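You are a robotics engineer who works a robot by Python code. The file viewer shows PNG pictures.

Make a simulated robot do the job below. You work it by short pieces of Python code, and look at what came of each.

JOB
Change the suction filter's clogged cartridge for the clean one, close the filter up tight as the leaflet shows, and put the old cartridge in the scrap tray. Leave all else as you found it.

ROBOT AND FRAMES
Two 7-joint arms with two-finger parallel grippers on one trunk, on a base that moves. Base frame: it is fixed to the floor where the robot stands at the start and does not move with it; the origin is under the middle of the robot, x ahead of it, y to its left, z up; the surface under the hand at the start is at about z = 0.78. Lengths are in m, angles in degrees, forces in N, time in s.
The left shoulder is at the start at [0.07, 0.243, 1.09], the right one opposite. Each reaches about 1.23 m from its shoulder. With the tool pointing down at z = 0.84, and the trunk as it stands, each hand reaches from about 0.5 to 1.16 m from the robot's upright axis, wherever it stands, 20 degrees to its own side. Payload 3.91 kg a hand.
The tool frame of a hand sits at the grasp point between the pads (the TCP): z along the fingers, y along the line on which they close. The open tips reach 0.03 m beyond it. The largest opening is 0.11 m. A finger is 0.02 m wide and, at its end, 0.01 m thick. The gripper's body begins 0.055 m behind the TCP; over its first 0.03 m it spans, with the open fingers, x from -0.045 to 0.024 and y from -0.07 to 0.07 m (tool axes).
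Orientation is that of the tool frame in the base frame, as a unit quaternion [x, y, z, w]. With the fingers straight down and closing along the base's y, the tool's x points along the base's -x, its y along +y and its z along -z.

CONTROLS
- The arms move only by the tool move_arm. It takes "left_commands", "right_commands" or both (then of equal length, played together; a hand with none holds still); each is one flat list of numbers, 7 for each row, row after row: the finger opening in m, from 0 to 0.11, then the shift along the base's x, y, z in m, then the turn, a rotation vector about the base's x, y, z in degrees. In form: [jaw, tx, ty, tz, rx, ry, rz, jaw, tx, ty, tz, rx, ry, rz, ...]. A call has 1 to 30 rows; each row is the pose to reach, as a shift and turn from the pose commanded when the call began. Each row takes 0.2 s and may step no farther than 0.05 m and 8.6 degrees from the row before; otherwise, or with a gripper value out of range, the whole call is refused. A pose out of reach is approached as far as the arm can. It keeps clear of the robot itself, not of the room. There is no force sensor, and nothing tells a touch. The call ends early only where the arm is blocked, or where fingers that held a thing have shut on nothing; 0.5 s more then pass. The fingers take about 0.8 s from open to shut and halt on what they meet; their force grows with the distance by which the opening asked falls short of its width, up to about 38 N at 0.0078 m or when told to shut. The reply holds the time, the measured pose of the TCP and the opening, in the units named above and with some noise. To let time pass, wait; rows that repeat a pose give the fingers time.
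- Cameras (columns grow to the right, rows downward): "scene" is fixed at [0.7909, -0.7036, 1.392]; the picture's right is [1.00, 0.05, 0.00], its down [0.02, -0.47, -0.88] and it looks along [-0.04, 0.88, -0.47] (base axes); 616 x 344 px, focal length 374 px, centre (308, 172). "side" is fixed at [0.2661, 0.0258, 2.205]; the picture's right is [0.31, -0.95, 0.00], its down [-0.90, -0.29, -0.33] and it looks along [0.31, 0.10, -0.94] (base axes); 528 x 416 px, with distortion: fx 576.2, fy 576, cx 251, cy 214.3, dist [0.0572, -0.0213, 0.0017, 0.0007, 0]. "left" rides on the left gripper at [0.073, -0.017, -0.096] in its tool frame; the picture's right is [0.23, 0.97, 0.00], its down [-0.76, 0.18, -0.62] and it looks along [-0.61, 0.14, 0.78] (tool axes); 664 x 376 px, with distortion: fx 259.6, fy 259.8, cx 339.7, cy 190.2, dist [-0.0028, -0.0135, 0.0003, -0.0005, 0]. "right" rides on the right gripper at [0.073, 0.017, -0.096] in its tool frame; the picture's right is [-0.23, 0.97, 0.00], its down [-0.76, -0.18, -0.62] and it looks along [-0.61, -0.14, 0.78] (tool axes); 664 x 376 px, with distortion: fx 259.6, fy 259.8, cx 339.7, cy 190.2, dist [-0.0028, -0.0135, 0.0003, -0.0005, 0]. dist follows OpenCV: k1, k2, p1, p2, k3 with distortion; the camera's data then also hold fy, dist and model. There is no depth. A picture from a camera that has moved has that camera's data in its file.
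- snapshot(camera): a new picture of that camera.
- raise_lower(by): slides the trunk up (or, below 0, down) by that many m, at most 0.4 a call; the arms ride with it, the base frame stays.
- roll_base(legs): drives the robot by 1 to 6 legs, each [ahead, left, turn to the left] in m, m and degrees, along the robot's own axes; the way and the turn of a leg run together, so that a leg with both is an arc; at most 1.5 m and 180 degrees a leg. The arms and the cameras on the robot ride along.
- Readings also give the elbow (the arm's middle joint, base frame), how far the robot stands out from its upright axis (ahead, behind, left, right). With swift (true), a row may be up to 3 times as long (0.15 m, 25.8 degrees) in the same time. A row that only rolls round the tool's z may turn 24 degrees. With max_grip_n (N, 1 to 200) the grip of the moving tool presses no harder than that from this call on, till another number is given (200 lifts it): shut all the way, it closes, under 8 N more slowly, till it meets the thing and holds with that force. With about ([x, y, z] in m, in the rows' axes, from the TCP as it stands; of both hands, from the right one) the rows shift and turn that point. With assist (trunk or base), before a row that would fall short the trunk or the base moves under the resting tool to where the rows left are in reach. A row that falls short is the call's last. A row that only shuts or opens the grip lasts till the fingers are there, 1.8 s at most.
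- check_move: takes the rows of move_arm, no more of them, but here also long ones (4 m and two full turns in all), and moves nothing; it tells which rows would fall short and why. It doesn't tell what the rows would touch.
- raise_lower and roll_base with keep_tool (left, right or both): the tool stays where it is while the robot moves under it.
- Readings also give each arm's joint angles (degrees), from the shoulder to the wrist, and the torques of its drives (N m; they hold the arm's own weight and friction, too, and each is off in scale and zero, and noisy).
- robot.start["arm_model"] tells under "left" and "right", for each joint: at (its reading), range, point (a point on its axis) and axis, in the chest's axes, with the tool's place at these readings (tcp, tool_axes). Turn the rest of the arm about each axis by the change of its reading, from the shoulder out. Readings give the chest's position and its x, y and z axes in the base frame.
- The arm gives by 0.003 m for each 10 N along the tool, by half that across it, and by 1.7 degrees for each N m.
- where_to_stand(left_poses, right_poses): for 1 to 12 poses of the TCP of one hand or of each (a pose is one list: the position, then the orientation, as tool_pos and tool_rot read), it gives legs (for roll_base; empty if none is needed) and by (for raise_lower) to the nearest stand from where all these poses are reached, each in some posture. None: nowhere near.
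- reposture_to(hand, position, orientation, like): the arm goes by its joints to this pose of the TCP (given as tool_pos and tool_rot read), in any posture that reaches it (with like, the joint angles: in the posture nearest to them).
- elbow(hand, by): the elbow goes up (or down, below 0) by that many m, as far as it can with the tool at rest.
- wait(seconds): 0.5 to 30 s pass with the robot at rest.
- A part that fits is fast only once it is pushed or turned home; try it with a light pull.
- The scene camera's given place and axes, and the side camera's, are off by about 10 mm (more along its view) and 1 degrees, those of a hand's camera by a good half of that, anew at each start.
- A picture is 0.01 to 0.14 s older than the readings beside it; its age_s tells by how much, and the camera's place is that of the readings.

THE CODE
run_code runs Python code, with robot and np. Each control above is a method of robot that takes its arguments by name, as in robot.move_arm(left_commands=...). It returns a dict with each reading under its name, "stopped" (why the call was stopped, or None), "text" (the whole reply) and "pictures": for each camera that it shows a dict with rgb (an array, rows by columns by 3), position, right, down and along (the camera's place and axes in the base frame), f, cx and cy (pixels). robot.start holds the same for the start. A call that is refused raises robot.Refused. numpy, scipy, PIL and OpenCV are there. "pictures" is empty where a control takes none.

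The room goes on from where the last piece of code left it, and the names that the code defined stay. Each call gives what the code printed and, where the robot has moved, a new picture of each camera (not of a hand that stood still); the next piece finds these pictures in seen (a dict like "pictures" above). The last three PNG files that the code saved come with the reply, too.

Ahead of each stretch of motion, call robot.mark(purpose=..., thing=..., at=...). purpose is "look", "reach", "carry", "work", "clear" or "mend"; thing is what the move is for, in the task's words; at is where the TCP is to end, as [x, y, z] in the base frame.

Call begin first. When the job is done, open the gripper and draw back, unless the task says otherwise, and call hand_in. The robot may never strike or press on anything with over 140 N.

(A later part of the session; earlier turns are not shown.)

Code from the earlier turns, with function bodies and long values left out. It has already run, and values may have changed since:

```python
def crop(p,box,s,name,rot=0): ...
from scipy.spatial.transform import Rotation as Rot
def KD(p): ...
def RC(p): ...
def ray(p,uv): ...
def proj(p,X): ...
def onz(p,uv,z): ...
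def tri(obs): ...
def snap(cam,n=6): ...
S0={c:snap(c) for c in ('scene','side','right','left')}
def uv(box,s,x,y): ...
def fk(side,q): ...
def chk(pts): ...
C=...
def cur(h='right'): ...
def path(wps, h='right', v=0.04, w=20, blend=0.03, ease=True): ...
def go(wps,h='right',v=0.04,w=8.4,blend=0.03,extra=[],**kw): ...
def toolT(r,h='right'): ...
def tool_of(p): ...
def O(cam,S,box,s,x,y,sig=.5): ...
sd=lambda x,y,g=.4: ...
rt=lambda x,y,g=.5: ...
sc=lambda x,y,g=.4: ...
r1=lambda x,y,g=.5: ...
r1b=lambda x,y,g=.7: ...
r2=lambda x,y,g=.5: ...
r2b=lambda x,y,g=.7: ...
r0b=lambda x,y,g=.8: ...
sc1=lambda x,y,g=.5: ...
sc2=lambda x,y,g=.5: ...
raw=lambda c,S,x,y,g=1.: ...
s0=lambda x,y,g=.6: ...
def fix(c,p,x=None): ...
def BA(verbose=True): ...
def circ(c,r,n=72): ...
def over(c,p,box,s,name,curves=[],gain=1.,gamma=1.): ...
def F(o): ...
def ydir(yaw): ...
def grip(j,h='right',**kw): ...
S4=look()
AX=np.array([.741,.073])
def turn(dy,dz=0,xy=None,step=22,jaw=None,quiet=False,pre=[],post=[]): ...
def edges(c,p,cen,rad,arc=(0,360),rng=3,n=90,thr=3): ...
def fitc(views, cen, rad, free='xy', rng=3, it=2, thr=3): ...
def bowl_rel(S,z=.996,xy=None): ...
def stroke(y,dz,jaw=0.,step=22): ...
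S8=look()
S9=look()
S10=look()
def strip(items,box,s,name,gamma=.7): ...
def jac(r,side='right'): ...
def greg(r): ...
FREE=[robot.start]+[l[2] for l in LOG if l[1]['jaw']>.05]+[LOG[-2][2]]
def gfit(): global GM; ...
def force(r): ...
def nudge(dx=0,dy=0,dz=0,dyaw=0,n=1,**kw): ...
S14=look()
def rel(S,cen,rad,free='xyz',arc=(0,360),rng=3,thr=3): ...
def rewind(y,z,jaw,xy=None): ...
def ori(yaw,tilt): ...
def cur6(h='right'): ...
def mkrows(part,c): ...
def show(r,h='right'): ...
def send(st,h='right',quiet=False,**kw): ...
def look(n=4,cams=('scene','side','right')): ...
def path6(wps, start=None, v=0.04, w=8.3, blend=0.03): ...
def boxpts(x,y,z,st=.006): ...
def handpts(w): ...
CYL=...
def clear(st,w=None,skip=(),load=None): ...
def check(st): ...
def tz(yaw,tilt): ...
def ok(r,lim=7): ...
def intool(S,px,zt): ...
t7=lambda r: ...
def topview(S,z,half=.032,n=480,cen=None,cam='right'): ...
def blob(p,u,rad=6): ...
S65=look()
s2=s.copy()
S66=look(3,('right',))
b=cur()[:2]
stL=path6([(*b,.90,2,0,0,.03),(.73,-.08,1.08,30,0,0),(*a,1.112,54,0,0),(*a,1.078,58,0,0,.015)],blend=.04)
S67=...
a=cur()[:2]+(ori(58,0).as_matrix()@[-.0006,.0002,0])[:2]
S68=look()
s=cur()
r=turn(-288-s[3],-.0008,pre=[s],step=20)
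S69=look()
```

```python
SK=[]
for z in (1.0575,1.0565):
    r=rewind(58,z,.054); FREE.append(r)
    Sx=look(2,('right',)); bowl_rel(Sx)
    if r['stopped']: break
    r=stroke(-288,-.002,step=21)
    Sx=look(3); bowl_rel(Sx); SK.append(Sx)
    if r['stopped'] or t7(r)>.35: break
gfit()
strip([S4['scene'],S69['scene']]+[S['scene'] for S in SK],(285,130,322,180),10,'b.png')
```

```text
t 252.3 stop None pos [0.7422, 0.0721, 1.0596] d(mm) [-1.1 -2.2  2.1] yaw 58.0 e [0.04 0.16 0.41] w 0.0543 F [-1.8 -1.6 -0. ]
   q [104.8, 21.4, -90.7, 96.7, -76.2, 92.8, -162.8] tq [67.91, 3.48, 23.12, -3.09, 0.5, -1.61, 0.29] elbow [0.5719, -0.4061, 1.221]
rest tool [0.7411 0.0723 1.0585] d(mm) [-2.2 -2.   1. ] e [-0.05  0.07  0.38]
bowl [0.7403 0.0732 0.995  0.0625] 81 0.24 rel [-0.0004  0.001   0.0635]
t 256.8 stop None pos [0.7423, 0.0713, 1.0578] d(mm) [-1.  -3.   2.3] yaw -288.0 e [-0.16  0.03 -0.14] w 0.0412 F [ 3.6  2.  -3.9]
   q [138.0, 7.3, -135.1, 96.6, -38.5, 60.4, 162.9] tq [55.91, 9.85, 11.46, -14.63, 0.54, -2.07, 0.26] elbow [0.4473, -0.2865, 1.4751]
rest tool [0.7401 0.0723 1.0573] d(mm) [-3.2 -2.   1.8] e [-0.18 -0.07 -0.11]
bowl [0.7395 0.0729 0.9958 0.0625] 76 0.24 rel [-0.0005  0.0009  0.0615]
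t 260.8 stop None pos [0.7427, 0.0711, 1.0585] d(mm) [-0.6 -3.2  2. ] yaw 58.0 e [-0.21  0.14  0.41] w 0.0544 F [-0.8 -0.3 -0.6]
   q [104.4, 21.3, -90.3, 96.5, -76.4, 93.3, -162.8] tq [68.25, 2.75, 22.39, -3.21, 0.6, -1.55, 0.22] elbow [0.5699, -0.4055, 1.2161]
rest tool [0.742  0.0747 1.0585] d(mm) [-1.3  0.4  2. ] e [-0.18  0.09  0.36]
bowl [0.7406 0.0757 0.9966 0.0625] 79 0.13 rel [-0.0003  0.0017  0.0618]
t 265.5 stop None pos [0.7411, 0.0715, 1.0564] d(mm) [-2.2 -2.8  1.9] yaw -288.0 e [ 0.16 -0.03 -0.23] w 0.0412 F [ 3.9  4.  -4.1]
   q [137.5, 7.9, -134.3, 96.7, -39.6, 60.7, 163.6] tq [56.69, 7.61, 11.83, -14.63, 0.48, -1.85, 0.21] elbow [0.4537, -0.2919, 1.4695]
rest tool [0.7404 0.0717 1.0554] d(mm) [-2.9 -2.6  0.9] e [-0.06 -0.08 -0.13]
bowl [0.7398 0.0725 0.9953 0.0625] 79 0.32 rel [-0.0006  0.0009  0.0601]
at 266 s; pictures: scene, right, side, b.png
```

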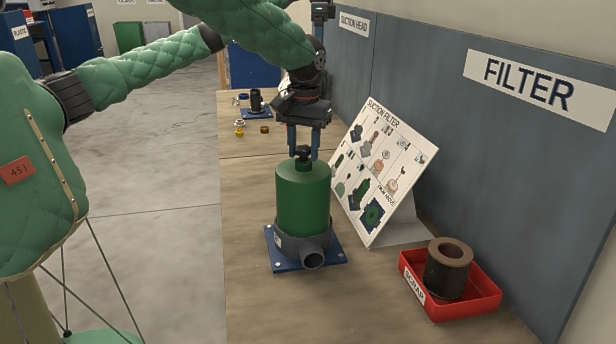

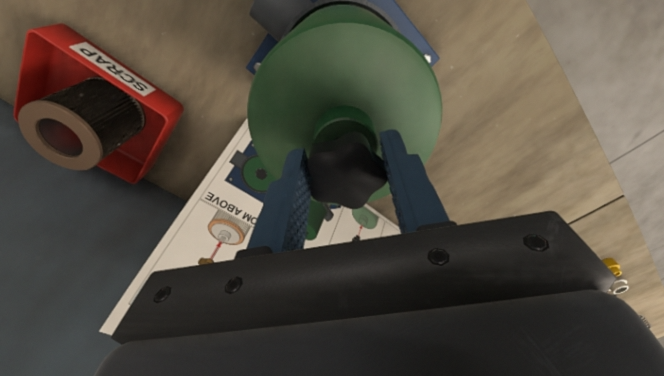

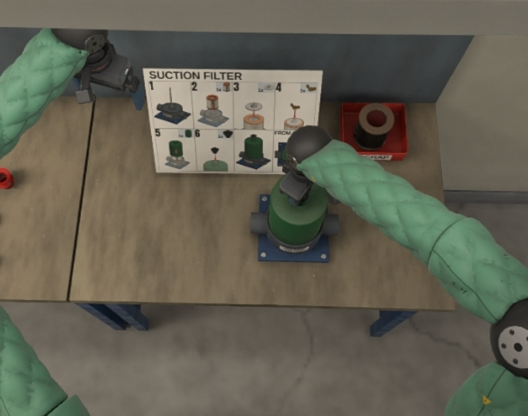

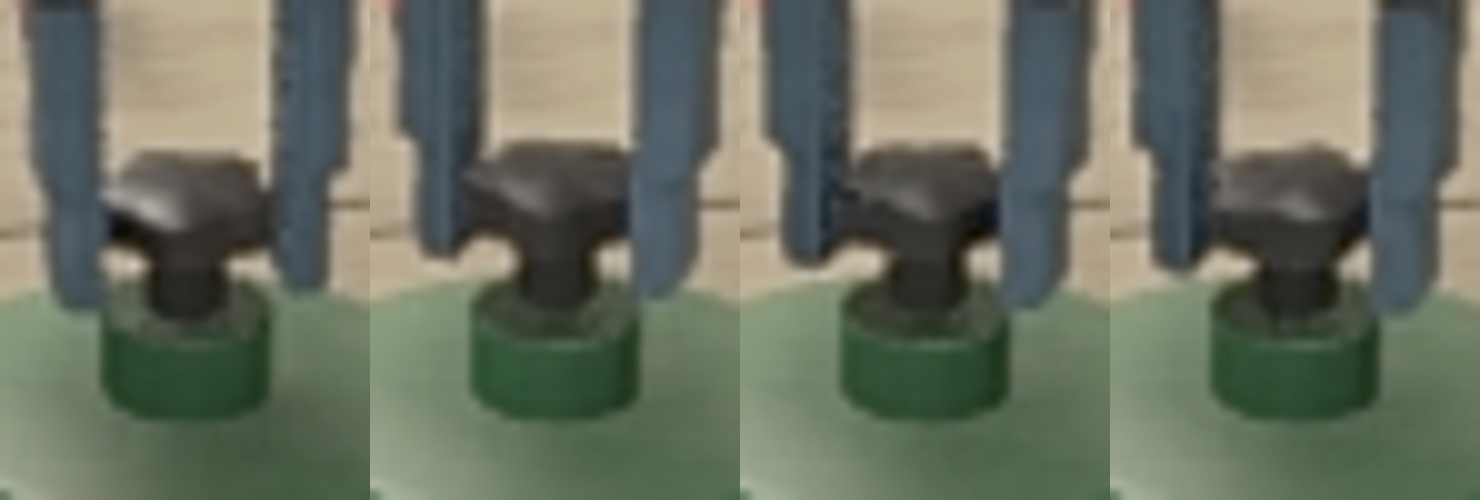

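```python
r=rewind(58,1.055,.054); FREE.append(r); gfit()
Sx=look(2,('right',)); bowl_rel(Sx)
r=stroke(-286,-.0016,step=19)
S70=look(); bowl_rel(S70)
strip([S4['scene'],SK[-1]['scene'],S70['scene']],(285,130,322,180),12,'b.png')
strip([Sx['right'],S70['right']],(285,90,405,230),4.2,'a.png')
```

```text
t 270.0 stop None pos [0.7407, 0.0715, 1.0559] d(mm) [-2.6 -2.8  0.9] yaw 58.0 e [0.04 0.16 0.41] w 0.0544 F [-0.1 -0.8  0.1]
   q [104.4, 21.5, -90.6, 96.9, -76.6, 92.7, -162.6] tq [68.39, 3.32, 22.85, -3.62, 0.59, -1.62, 0.19] elbow [0.5701, -0.4066, 1.2193]
rest tool [0.74   0.0725 1.0563] d(mm) [-3.3 -1.8  1.3] e [-0.07 -0.02  0.36]
bowl [0.7398 0.0736 0.9962 0.0625] 79 0.16 rel [-0.0009  0.0008  0.0601]
t 275.0 stop None pos [0.7417, 0.0712, 1.0558] d(mm) [-1.6 -3.1  2.4] yaw -286.0 e [ 0.   -0.   -0.01] w 0.0399 F [ 4.7  2.3 -5.3]
   q [136.2, 9.0, -132.6, 96.7, -41.8, 61.8, 163.0] tq [56.6, 7.41, 11.01, -14.09, 0.36, -1.46, 0.05] elbow [0.4616, -0.3004, 1.4592]
rest tool [0.741  0.0732 1.0565] d(mm) [-2.3 -1.1  3.1] e [-0.09 -0.04 -0.06]
bowl [0.7403 0.0741 0.9971 0.0625] 80 0.27 rel [-0.0008  0.001   0.0594]
at 275 s; pictures: scene, side, b.png, a.png
```

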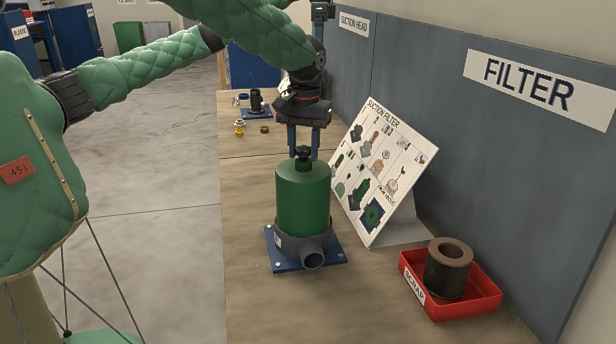

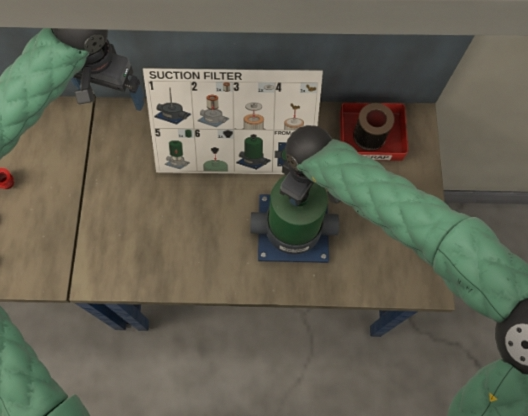

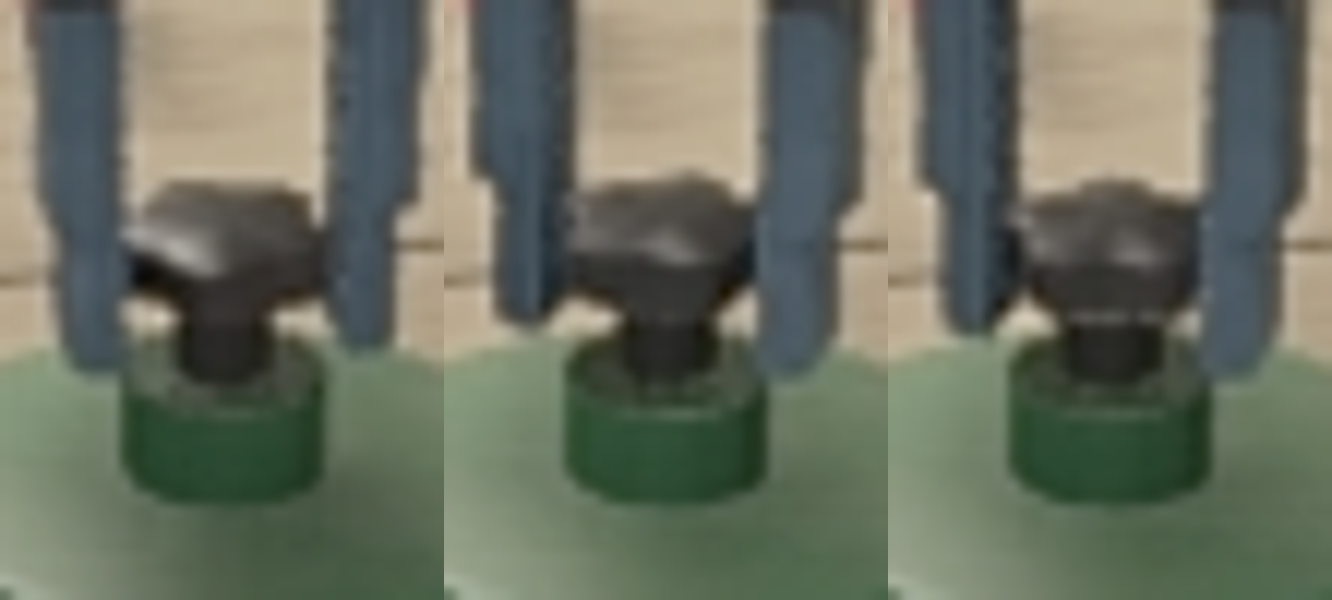

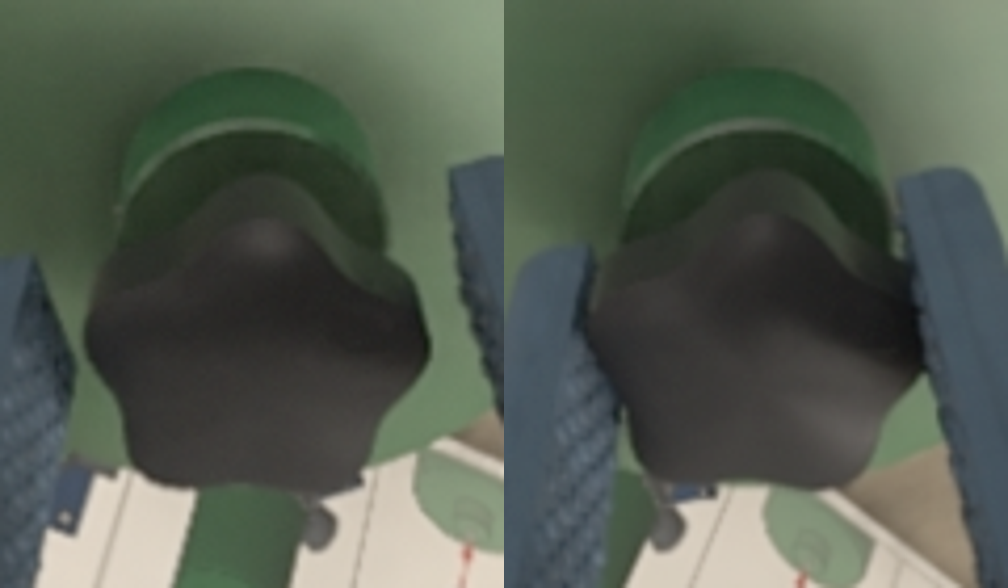

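```python
r=rewind(-106,1.054,.054); FREE.append(r); gfit()
S71=look(2,('right',)); bowl_rel(S71)
def tq(r):
    e=np.degrees((Rot.from_quat(r['right_tool_rot'])*ori(C['right']['yaw'],0).inv()).as_rotvec())[2]
    return .7*t7(r)+.3*e/1.7
r=stroke(-166,-.0004,step=14)
while tq(r)<.2 and not r['stopped'] and cur()[3]>-255:
    r=turn(-20,-.00006,step=10)
SS=[look(2,('right',))]
for i in range(5):
    if tq(r)>.9 or r['stopped'] or cur()[3]<-280: break
    r=nudge(dyaw=-7,n=2); SS.append(look(2,('right',)))
S72=look(); bowl_rel(S72)
strip([S71['right']]+[S['right'] for S in SS],(300,115,392,220),min(4,1500/92/(len(SS)+1)),'a.png',gamma=.55)
strip([S4['scene'],S70['scene'],S72['scene']],(285,130,322,180),12,'b.png')
```

```text
t 277.9 stop None pos [0.7415, 0.0715, 1.0559] d(mm) [-1.8 -2.8  1.9] yaw -106.0 e [ 0.02  0.16 -0.01] w 0.0541 F [0.3 0.5 0.6]
   q [115.5, 20.1, -104.6, 96.7, -67.0, 82.0, -2.0] tq [66.21, 3.45, 22.32, -7.4, 0.44, -1.73, 0.25] elbow [0.5446, -0.3934, 1.3058]
rest tool [0.7411 0.0735 1.0547] d(mm) [-2.2 -0.8  0.7] e [0.04 0.22 0.19]
bowl [0.7421 0.0738 0.995  0.0625] 85 0.18 rel [0.0006 0.0011 0.0597]
t 280.3 stop None pos [0.7413, 0.0717, 1.0558] d(mm) [-2.  -2.6  2.2] yaw -166.0 e [ 0.23  0.03 -0.11] w 0.04 F [ 7.5  1.1 -3.1]
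   q [121.3, 18.2, -112.3, 96.7, -61.4, 76.2, 55.3] tq [62.62, 5.24, 18.08, -11.88, 0.11, -2.24, 0.19] elbow [0.5257, -0.3792, 1.3502]
t 281.2 stop None pos [0.7407, 0.0719, 1.0565] d(mm) [-2.6 -2.4  3. ] yaw -186.0 e [ 0.23 -0.01  0.73] w 0.04 F [ 6.8 -2.7 -3.9]
   q [123.8, 17.2, -115.4, 96.7, -58.7, 73.9, 73.1] tq [60.11, 8.43, 17.11, -12.3, -0.3, -3.65, 0.44] elbow [0.515, -0.3695, 1.3688]
rest tool [0.7397 0.0743 1.0549] d(mm) [-3.6  0.   1.4] e [0.18 0.05 0.64]
t 281.9 stop None pos [0.7407, 0.0719, 1.0565] d(mm) [-2.6 -2.4  3. ] yaw -193.0 e [0.01 0.11 0.6 ] w 0.04 F [ 2.2 -5.7 -4.1]
   q [124.6, 16.9, -116.4, 96.8, -58.0, 73.2, 79.8] tq [61.33, 7.44, 14.38, -10.36, -0.22, -2.13, 0.79] elbow [0.5134, -0.3673, 1.3724]
F [ 2.2 -5.7 -4.1]
rest tool [0.7401 0.0738 1.0557] d(mm) [-3.2 -0.5  2.2] e [0.1  0.04 0.66]
t 282.5 stop None pos [0.7407, 0.072, 1.0566] d(mm) [-2.6 -2.3  3.1] yaw -200.0 e [0.13 0.09 1.11] w 0.04 F [ 1.5 -6.4 -3.4]
   q [125.2, 16.6, -117.2, 96.7, -57.2, 72.6, 85.7] tq [62.35, 7.27, 13.38, -10.45, -0.04, -0.69, 0.99] elbow [0.511, -0.3667, 1.3802]
F [ 1.5 -6.4 -3.4]
rest tool [0.7403 0.0736 1.0557] d(mm) [-3.  -0.7  2.1] e [0.14 0.08 1.23]
t 283.3 stop None pos [0.7408, 0.072, 1.0566] d(mm) [-2.5 -2.3  3.1] yaw -207.0 e [0.16 0.2  1.12] w 0.04 F [ 2.  -6.7 -3. ]
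   q [125.9, 16.3, -118.1, 96.7, -56.2, 71.9, 92.1] tq [61.41, 8.55, 14.2, -10.97, -0.13, -1.18, 1.09] elbow [0.5061, -0.3637, 1.3864]
F [ 2.  -6.7 -3. ]
rest tool [0.7399 0.0737 1.0567] d(mm) [-3.4 -0.6  3.2] e [0.33 0.27 1.26]
t 284.1 stop None pos [0.7409, 0.0721, 1.0566] d(mm) [-2.4 -2.2  3.1] yaw -214.0 e [0.25 0.04 1.37] w 0.04 F [ 3.  -6.1 -3.4]
   q [126.7, 15.8, -119.2, 96.7, -55.4, 71.2, 98.6] tq [60.26, 9.23, 14.55, -11.53, 0.17, -2.67, 1.01] elbow [0.5056, -0.3588, 1.3895]
F [ 3.  -6.1 -3.4]
rest tool [0.7405 0.074  1.0566] d(mm) [-2.8 -0.3  3. ] e [0.23 0.06 1.43]
t 284.8 stop None pos [0.7409, 0.072, 1.0566] d(mm) [-2.4 -2.3  3.1] yaw -221.0 e [0.29 0.13 1.48] w 0.04 F [ 5.9 -1.3 -4. ]
   q [127.4, 15.4, -120.1, 96.7, -54.5, 70.5, 104.8] tq [60.3, 7.02, 14.67, -12.78, 0.87, 0.44, 1.05] elbow [0.5042, -0.3542, 1.3921]
F [ 5.9 -1.3 -4. ]
rest tool [0.7413 0.0734 1.0558] d(mm) [-2.  -0.9  2.2] e [0.27 0.22 1.57]
rest tool [0.7413 0.0734 1.0558] d(mm) [-2.  -0.9  2.2] e [0.27 0.22 1.57]
bowl [0.742  0.0714 0.997  0.0625] 80 0.31 rel [0.0022 0.0011 0.0587]
at 285 s; pictures: scene, right, side, a.png, b.png
```

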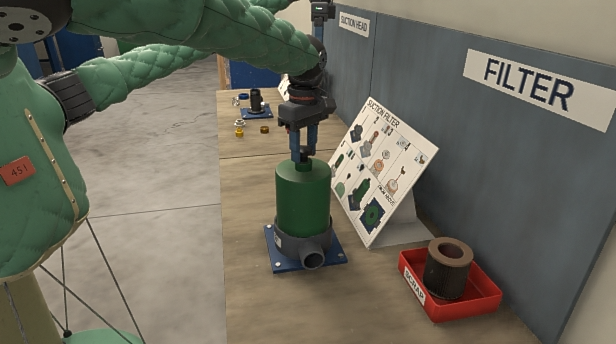

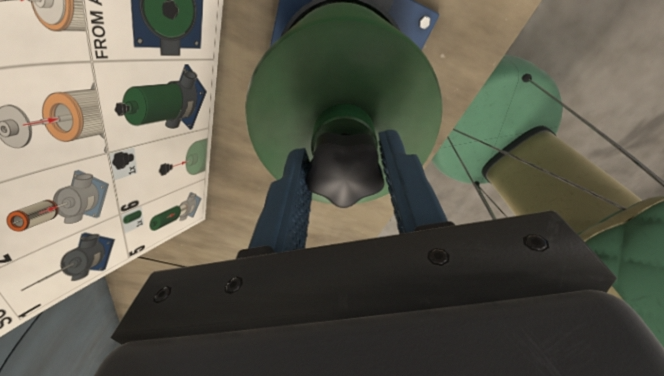

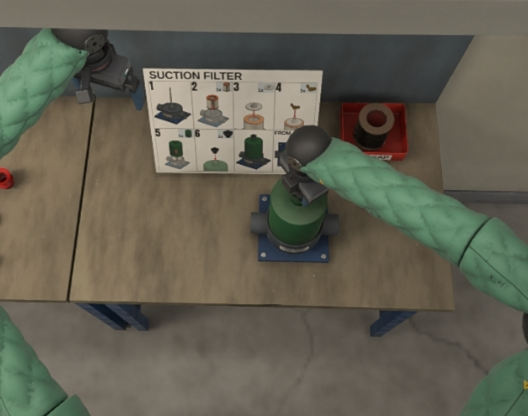

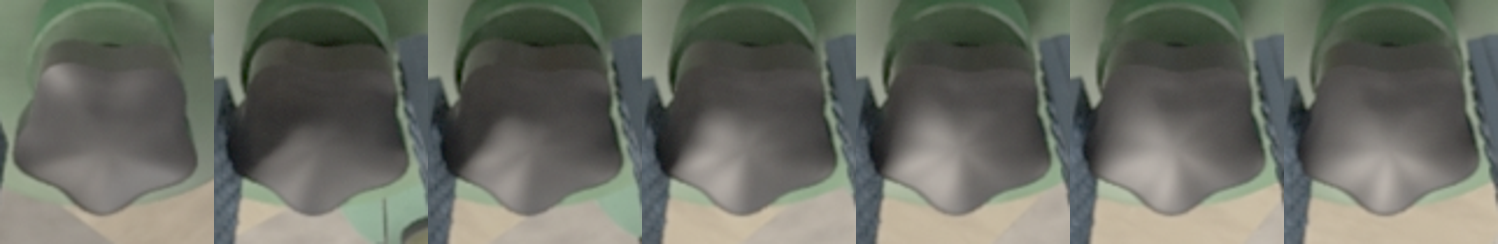

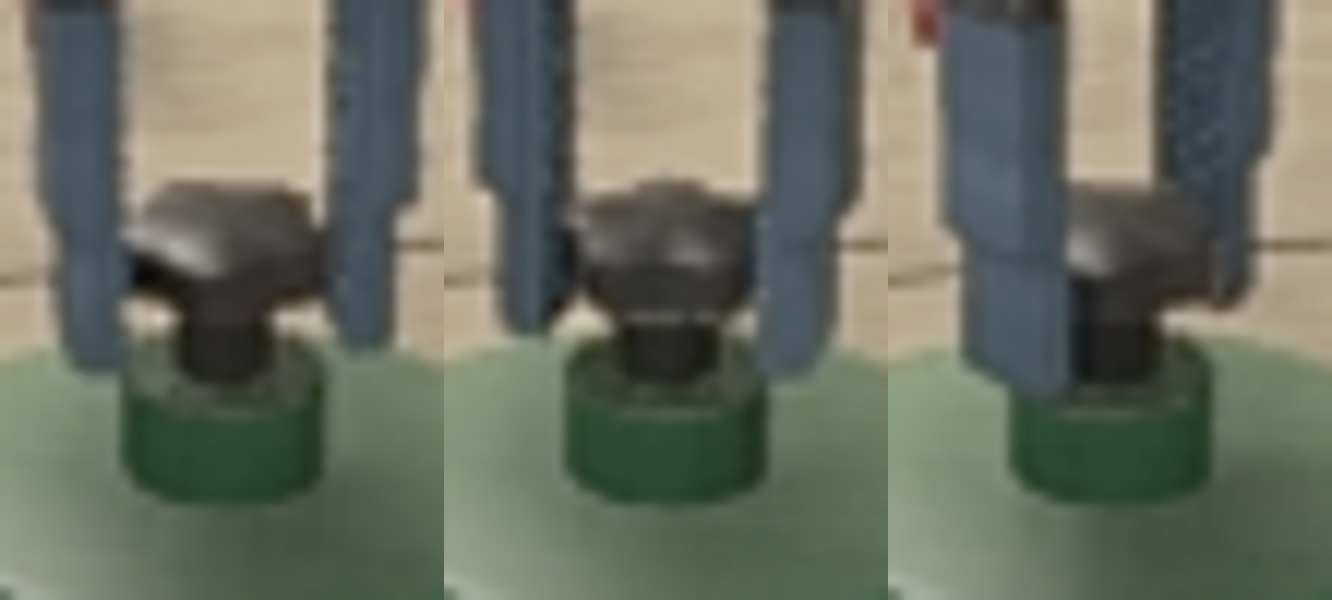

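```python
for nm,S in (('start',S0),('S65',S65),('S70',S70),('now',S72)):
    print(nm,'top',fitc([('scene',S['scene'],(180,360))],[.7415,.073,.996],.063,'xz'),'side',fitc([('side',S['side'],(80,280))],[.7415,.073,.9965],.063,'xy',rng=2))
for S in SS: bowl_rel(S)
strip([S0['scene'],S70['scene'],S72['scene']],(268,135,340,255),7,'b.png')
strip([S14['side'],S70['side'],S72['side']],(260,170,335,258),6.5,'c.png')
crop(S72['right'],(220,0,480,240),4,'a.png')
```

```text
start top (array([0.7408, 0.073 , 0.9954, 0.063 ]), 90, 0.16) side (array([0.7413, 0.0731, 0.9965, 0.063 ]), 90, 0.1)
S65 top (array([0.7407, 0.073 , 0.9955, 0.063 ]), 90, 0.17) side (array([0.7411, 0.073 , 0.9965, 0.063 ]), 90, 0.1)
S70 top (array([0.7408, 0.073 , 0.9953, 0.063 ]), 90, 0.2) side (array([0.7412, 0.0731, 0.9965, 0.063 ]), 90, 0.1)
now top (array([0.7406, 0.073 , 0.9954, 0.063 ]), 90, 0.19) side (array([0.7412, 0.073 , 0.9965, 0.063 ]), 90, 0.1)
bowl [0.7417 0.0732 0.9966 0.0625] 81 0.3 rel [0.0021 0.0011 0.0584]
bowl [0.7418 0.0724 0.9973 0.0625] 79 0.32 rel [0.002  0.0011 0.0584]
bowl [0.7417 0.0719 0.9974 0.0625] 81 0.3 rel [0.002  0.0012 0.0583]
bowl [0.7412 0.0719 0.9984 0.0625] 81 0.36 rel [0.0023 0.0013 0.0583]
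bowl [0.7417 0.072  0.998  0.0625] 83 0.33 rel [0.0023 0.0012 0.0586]
bowl [0.7419 0.0715 0.9972 0.0625] 79 0.38 rel [0.002  0.0012 0.0586]
at 285 s; pictures: b.png, c.png, a.png
```

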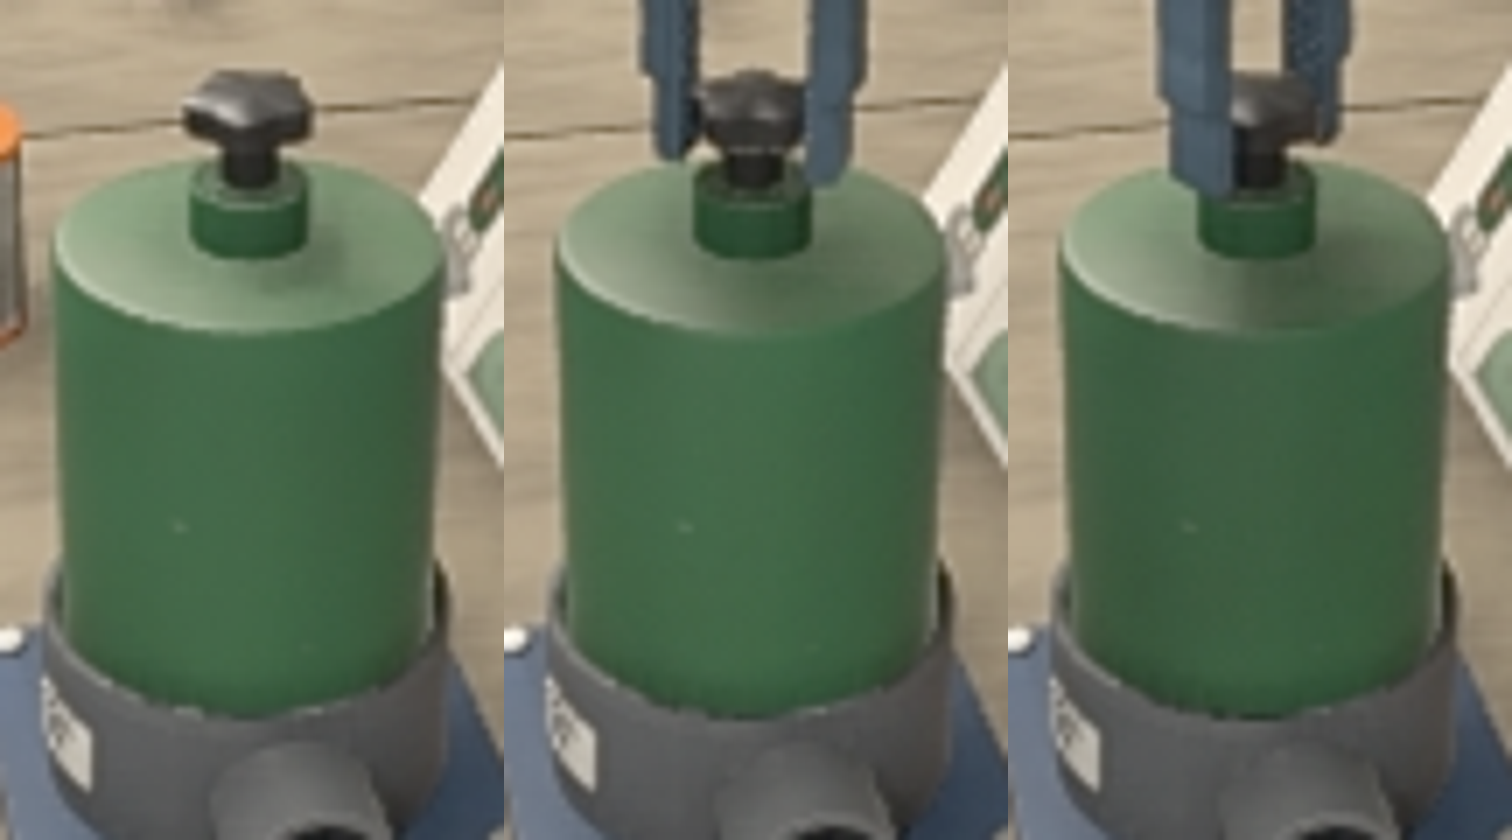

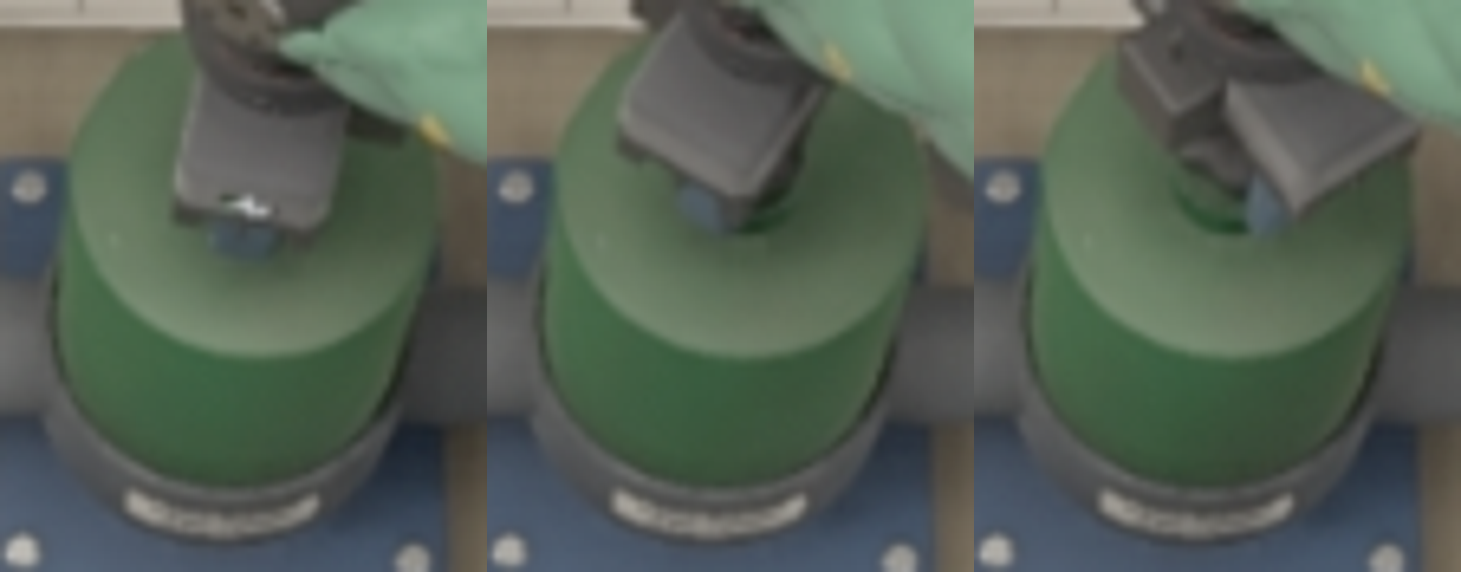

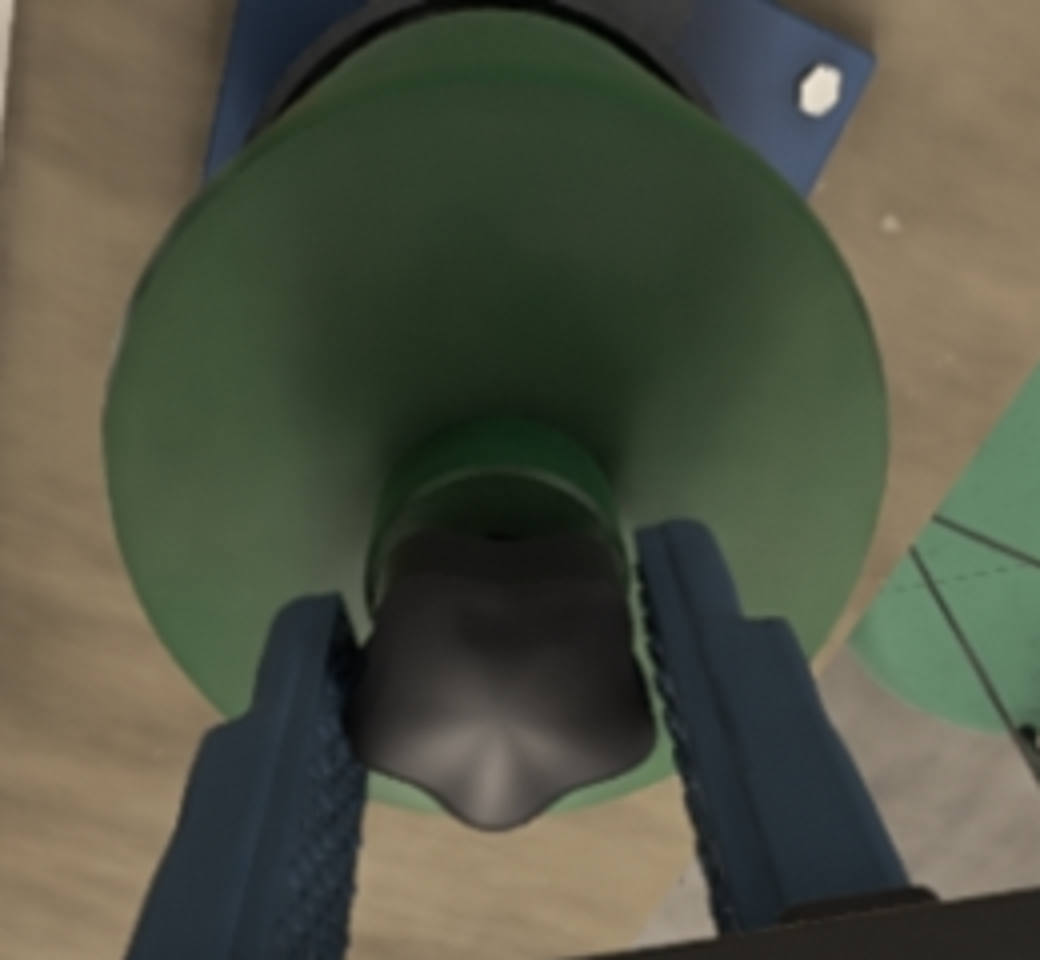

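```python
robot.mark(purpose='work',thing='light pull on the closed filter',at=[*AX,1.058])
r=nudge(dz=.0045,dyaw=1.2,n=2)
Sx=look(3,('right',)); v=bowl_rel(Sx)
if force(r)[2]>6:
    robot.mark(purpose='clear',thing='closed filter',at=[.64,-.14,1.22])
    s=cur(); s[2]=1.055; s[4]=.07
    r=send([s]); a=cur()[:2]
    r=send(path6([(*a,1.125,-216,.085,0,.03),(.64,-.14,1.22,-180,.11,0)],blend=.03))
SF=look(6)
strip([S0['scene'],SF['scene']],(230,85,510,340),2.7,'a.png',gamma=.85)
strip([S0['scene'],SF['scene']],(285,135,322,180),16,'b.png')
strip([S0['side'],SF['side']],(0,60,470,320),1.6,'c.png',gamma=.85)
```

```text
t 285.4 stop None pos [0.741, 0.0721, 1.0567] d(mm) [-2.3 -2.2 -1.3] yaw -219.8 e [-0.03  0.25  0.18] w 0.0405 F [ 4.8 -2.6  9.6]
   q [127.8, 15.2, -120.6, 96.7, -54.1, 70.3, 104.8] tq [69.59, 9.66, 19.2, -16.39, 0.61, 0.38, 0.37] elbow [0.5009, -0.3529, 1.4009]
F [ 4.8 -2.6  9.6]
rest tool [0.7413 0.0741 1.0565] d(mm) [-2.  -0.2 -1.5] e [0.09 0.16 0.22]
bowl [0.7421 0.0719 0.9977 0.0625] 79 0.31 rel [0.0022 0.0011 0.0588]
t 286.4 stop None pos [0.742, 0.0718, 1.0573] d(mm) [-1.3 -2.5  2.3] yaw -219.8 e [-0.03  0.25 -0.19] w 0.0703 F [-0.5  0.7  0.7]
   q [127.8, 15.1, -120.7, 96.6, -54.1, 70.3, 105.0] tq [63.5, 5.13, 17.92, -11.1, 0.45, -1.71, 0.2] elbow [0.5009, -0.3529, 1.4009]
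t 288.8 stop None pos [0.638, -0.1421, 1.2223] d(mm) [-2.  -2.1  2.3] yaw -180.0 e [ 0.11 -0.11 -0.11] w 0.1082 F [-0.2 -4.2 -0.6]
   q [137.5, 41.3, -111.4, 110.8, -54.2, 89.4, 62.7] tq [46.72, -10.28, 18.27, -11.61, 0.59, -1.5, 0.19] elbow [0.3699, -0.5741, 1.3978]
rest tool [ 0.6371 -0.1401  1.2214] d(mm) [-2.9 -0.1  1.4] e [ 0.14 -0.03 -0.02]
at 289 s; pictures: scene, right, side, a.png, b.png, c.png
```

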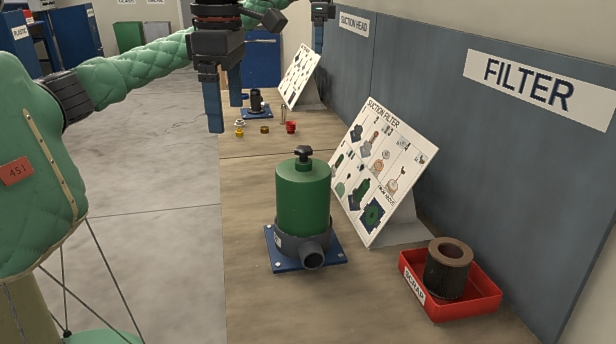

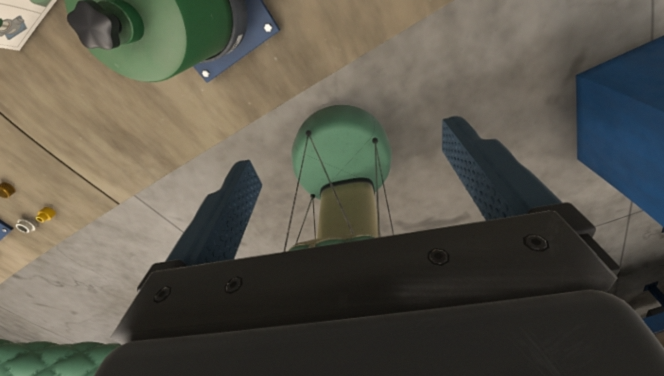

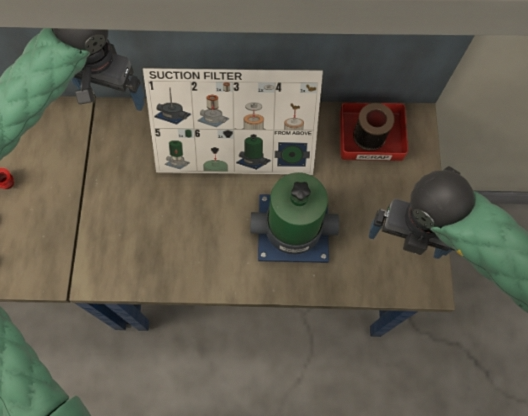

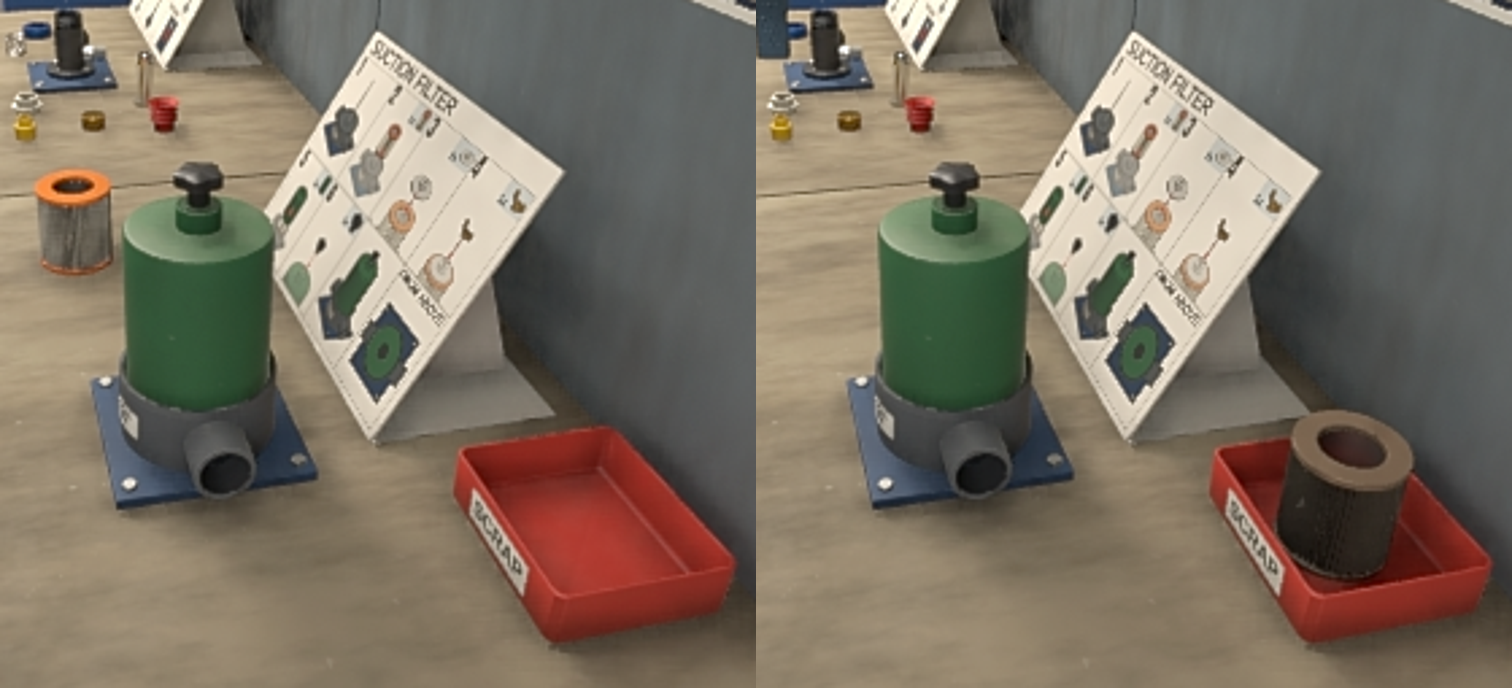

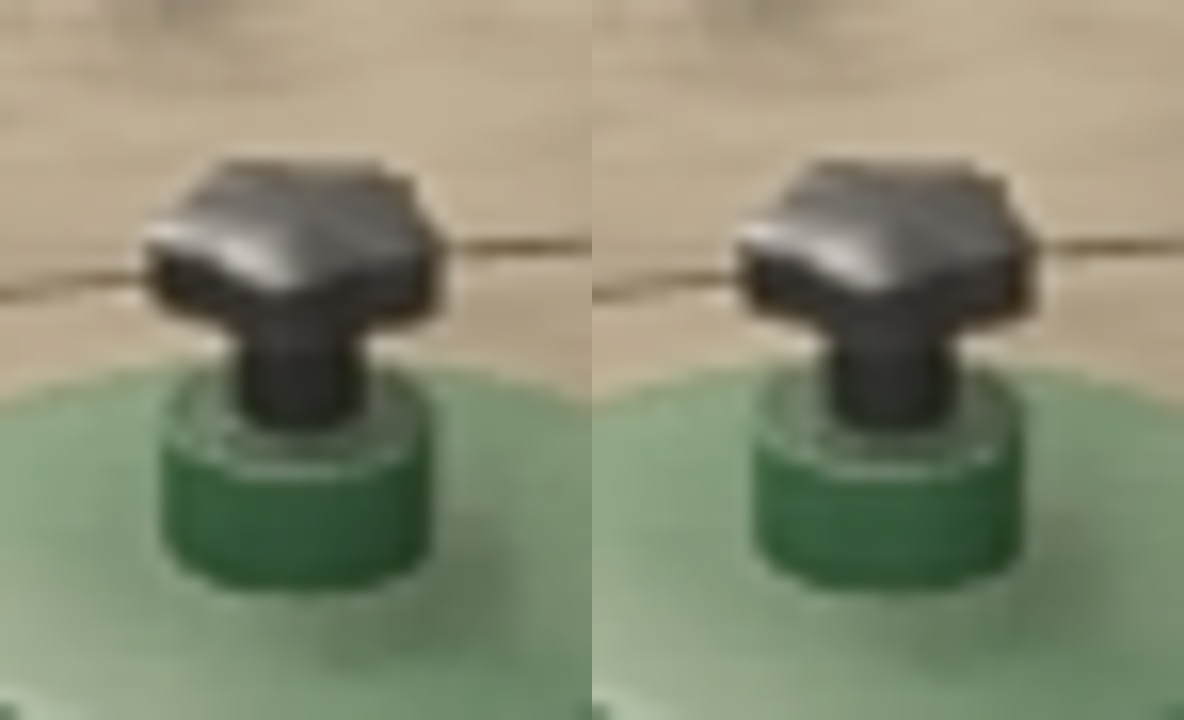

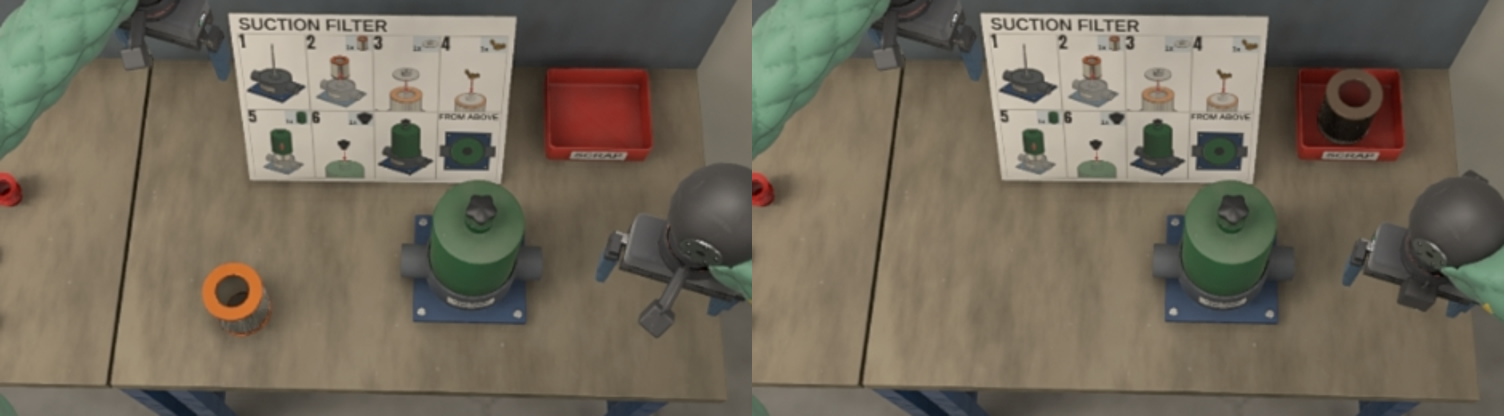

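Request:
hand_in()

```text
Handed in.
```

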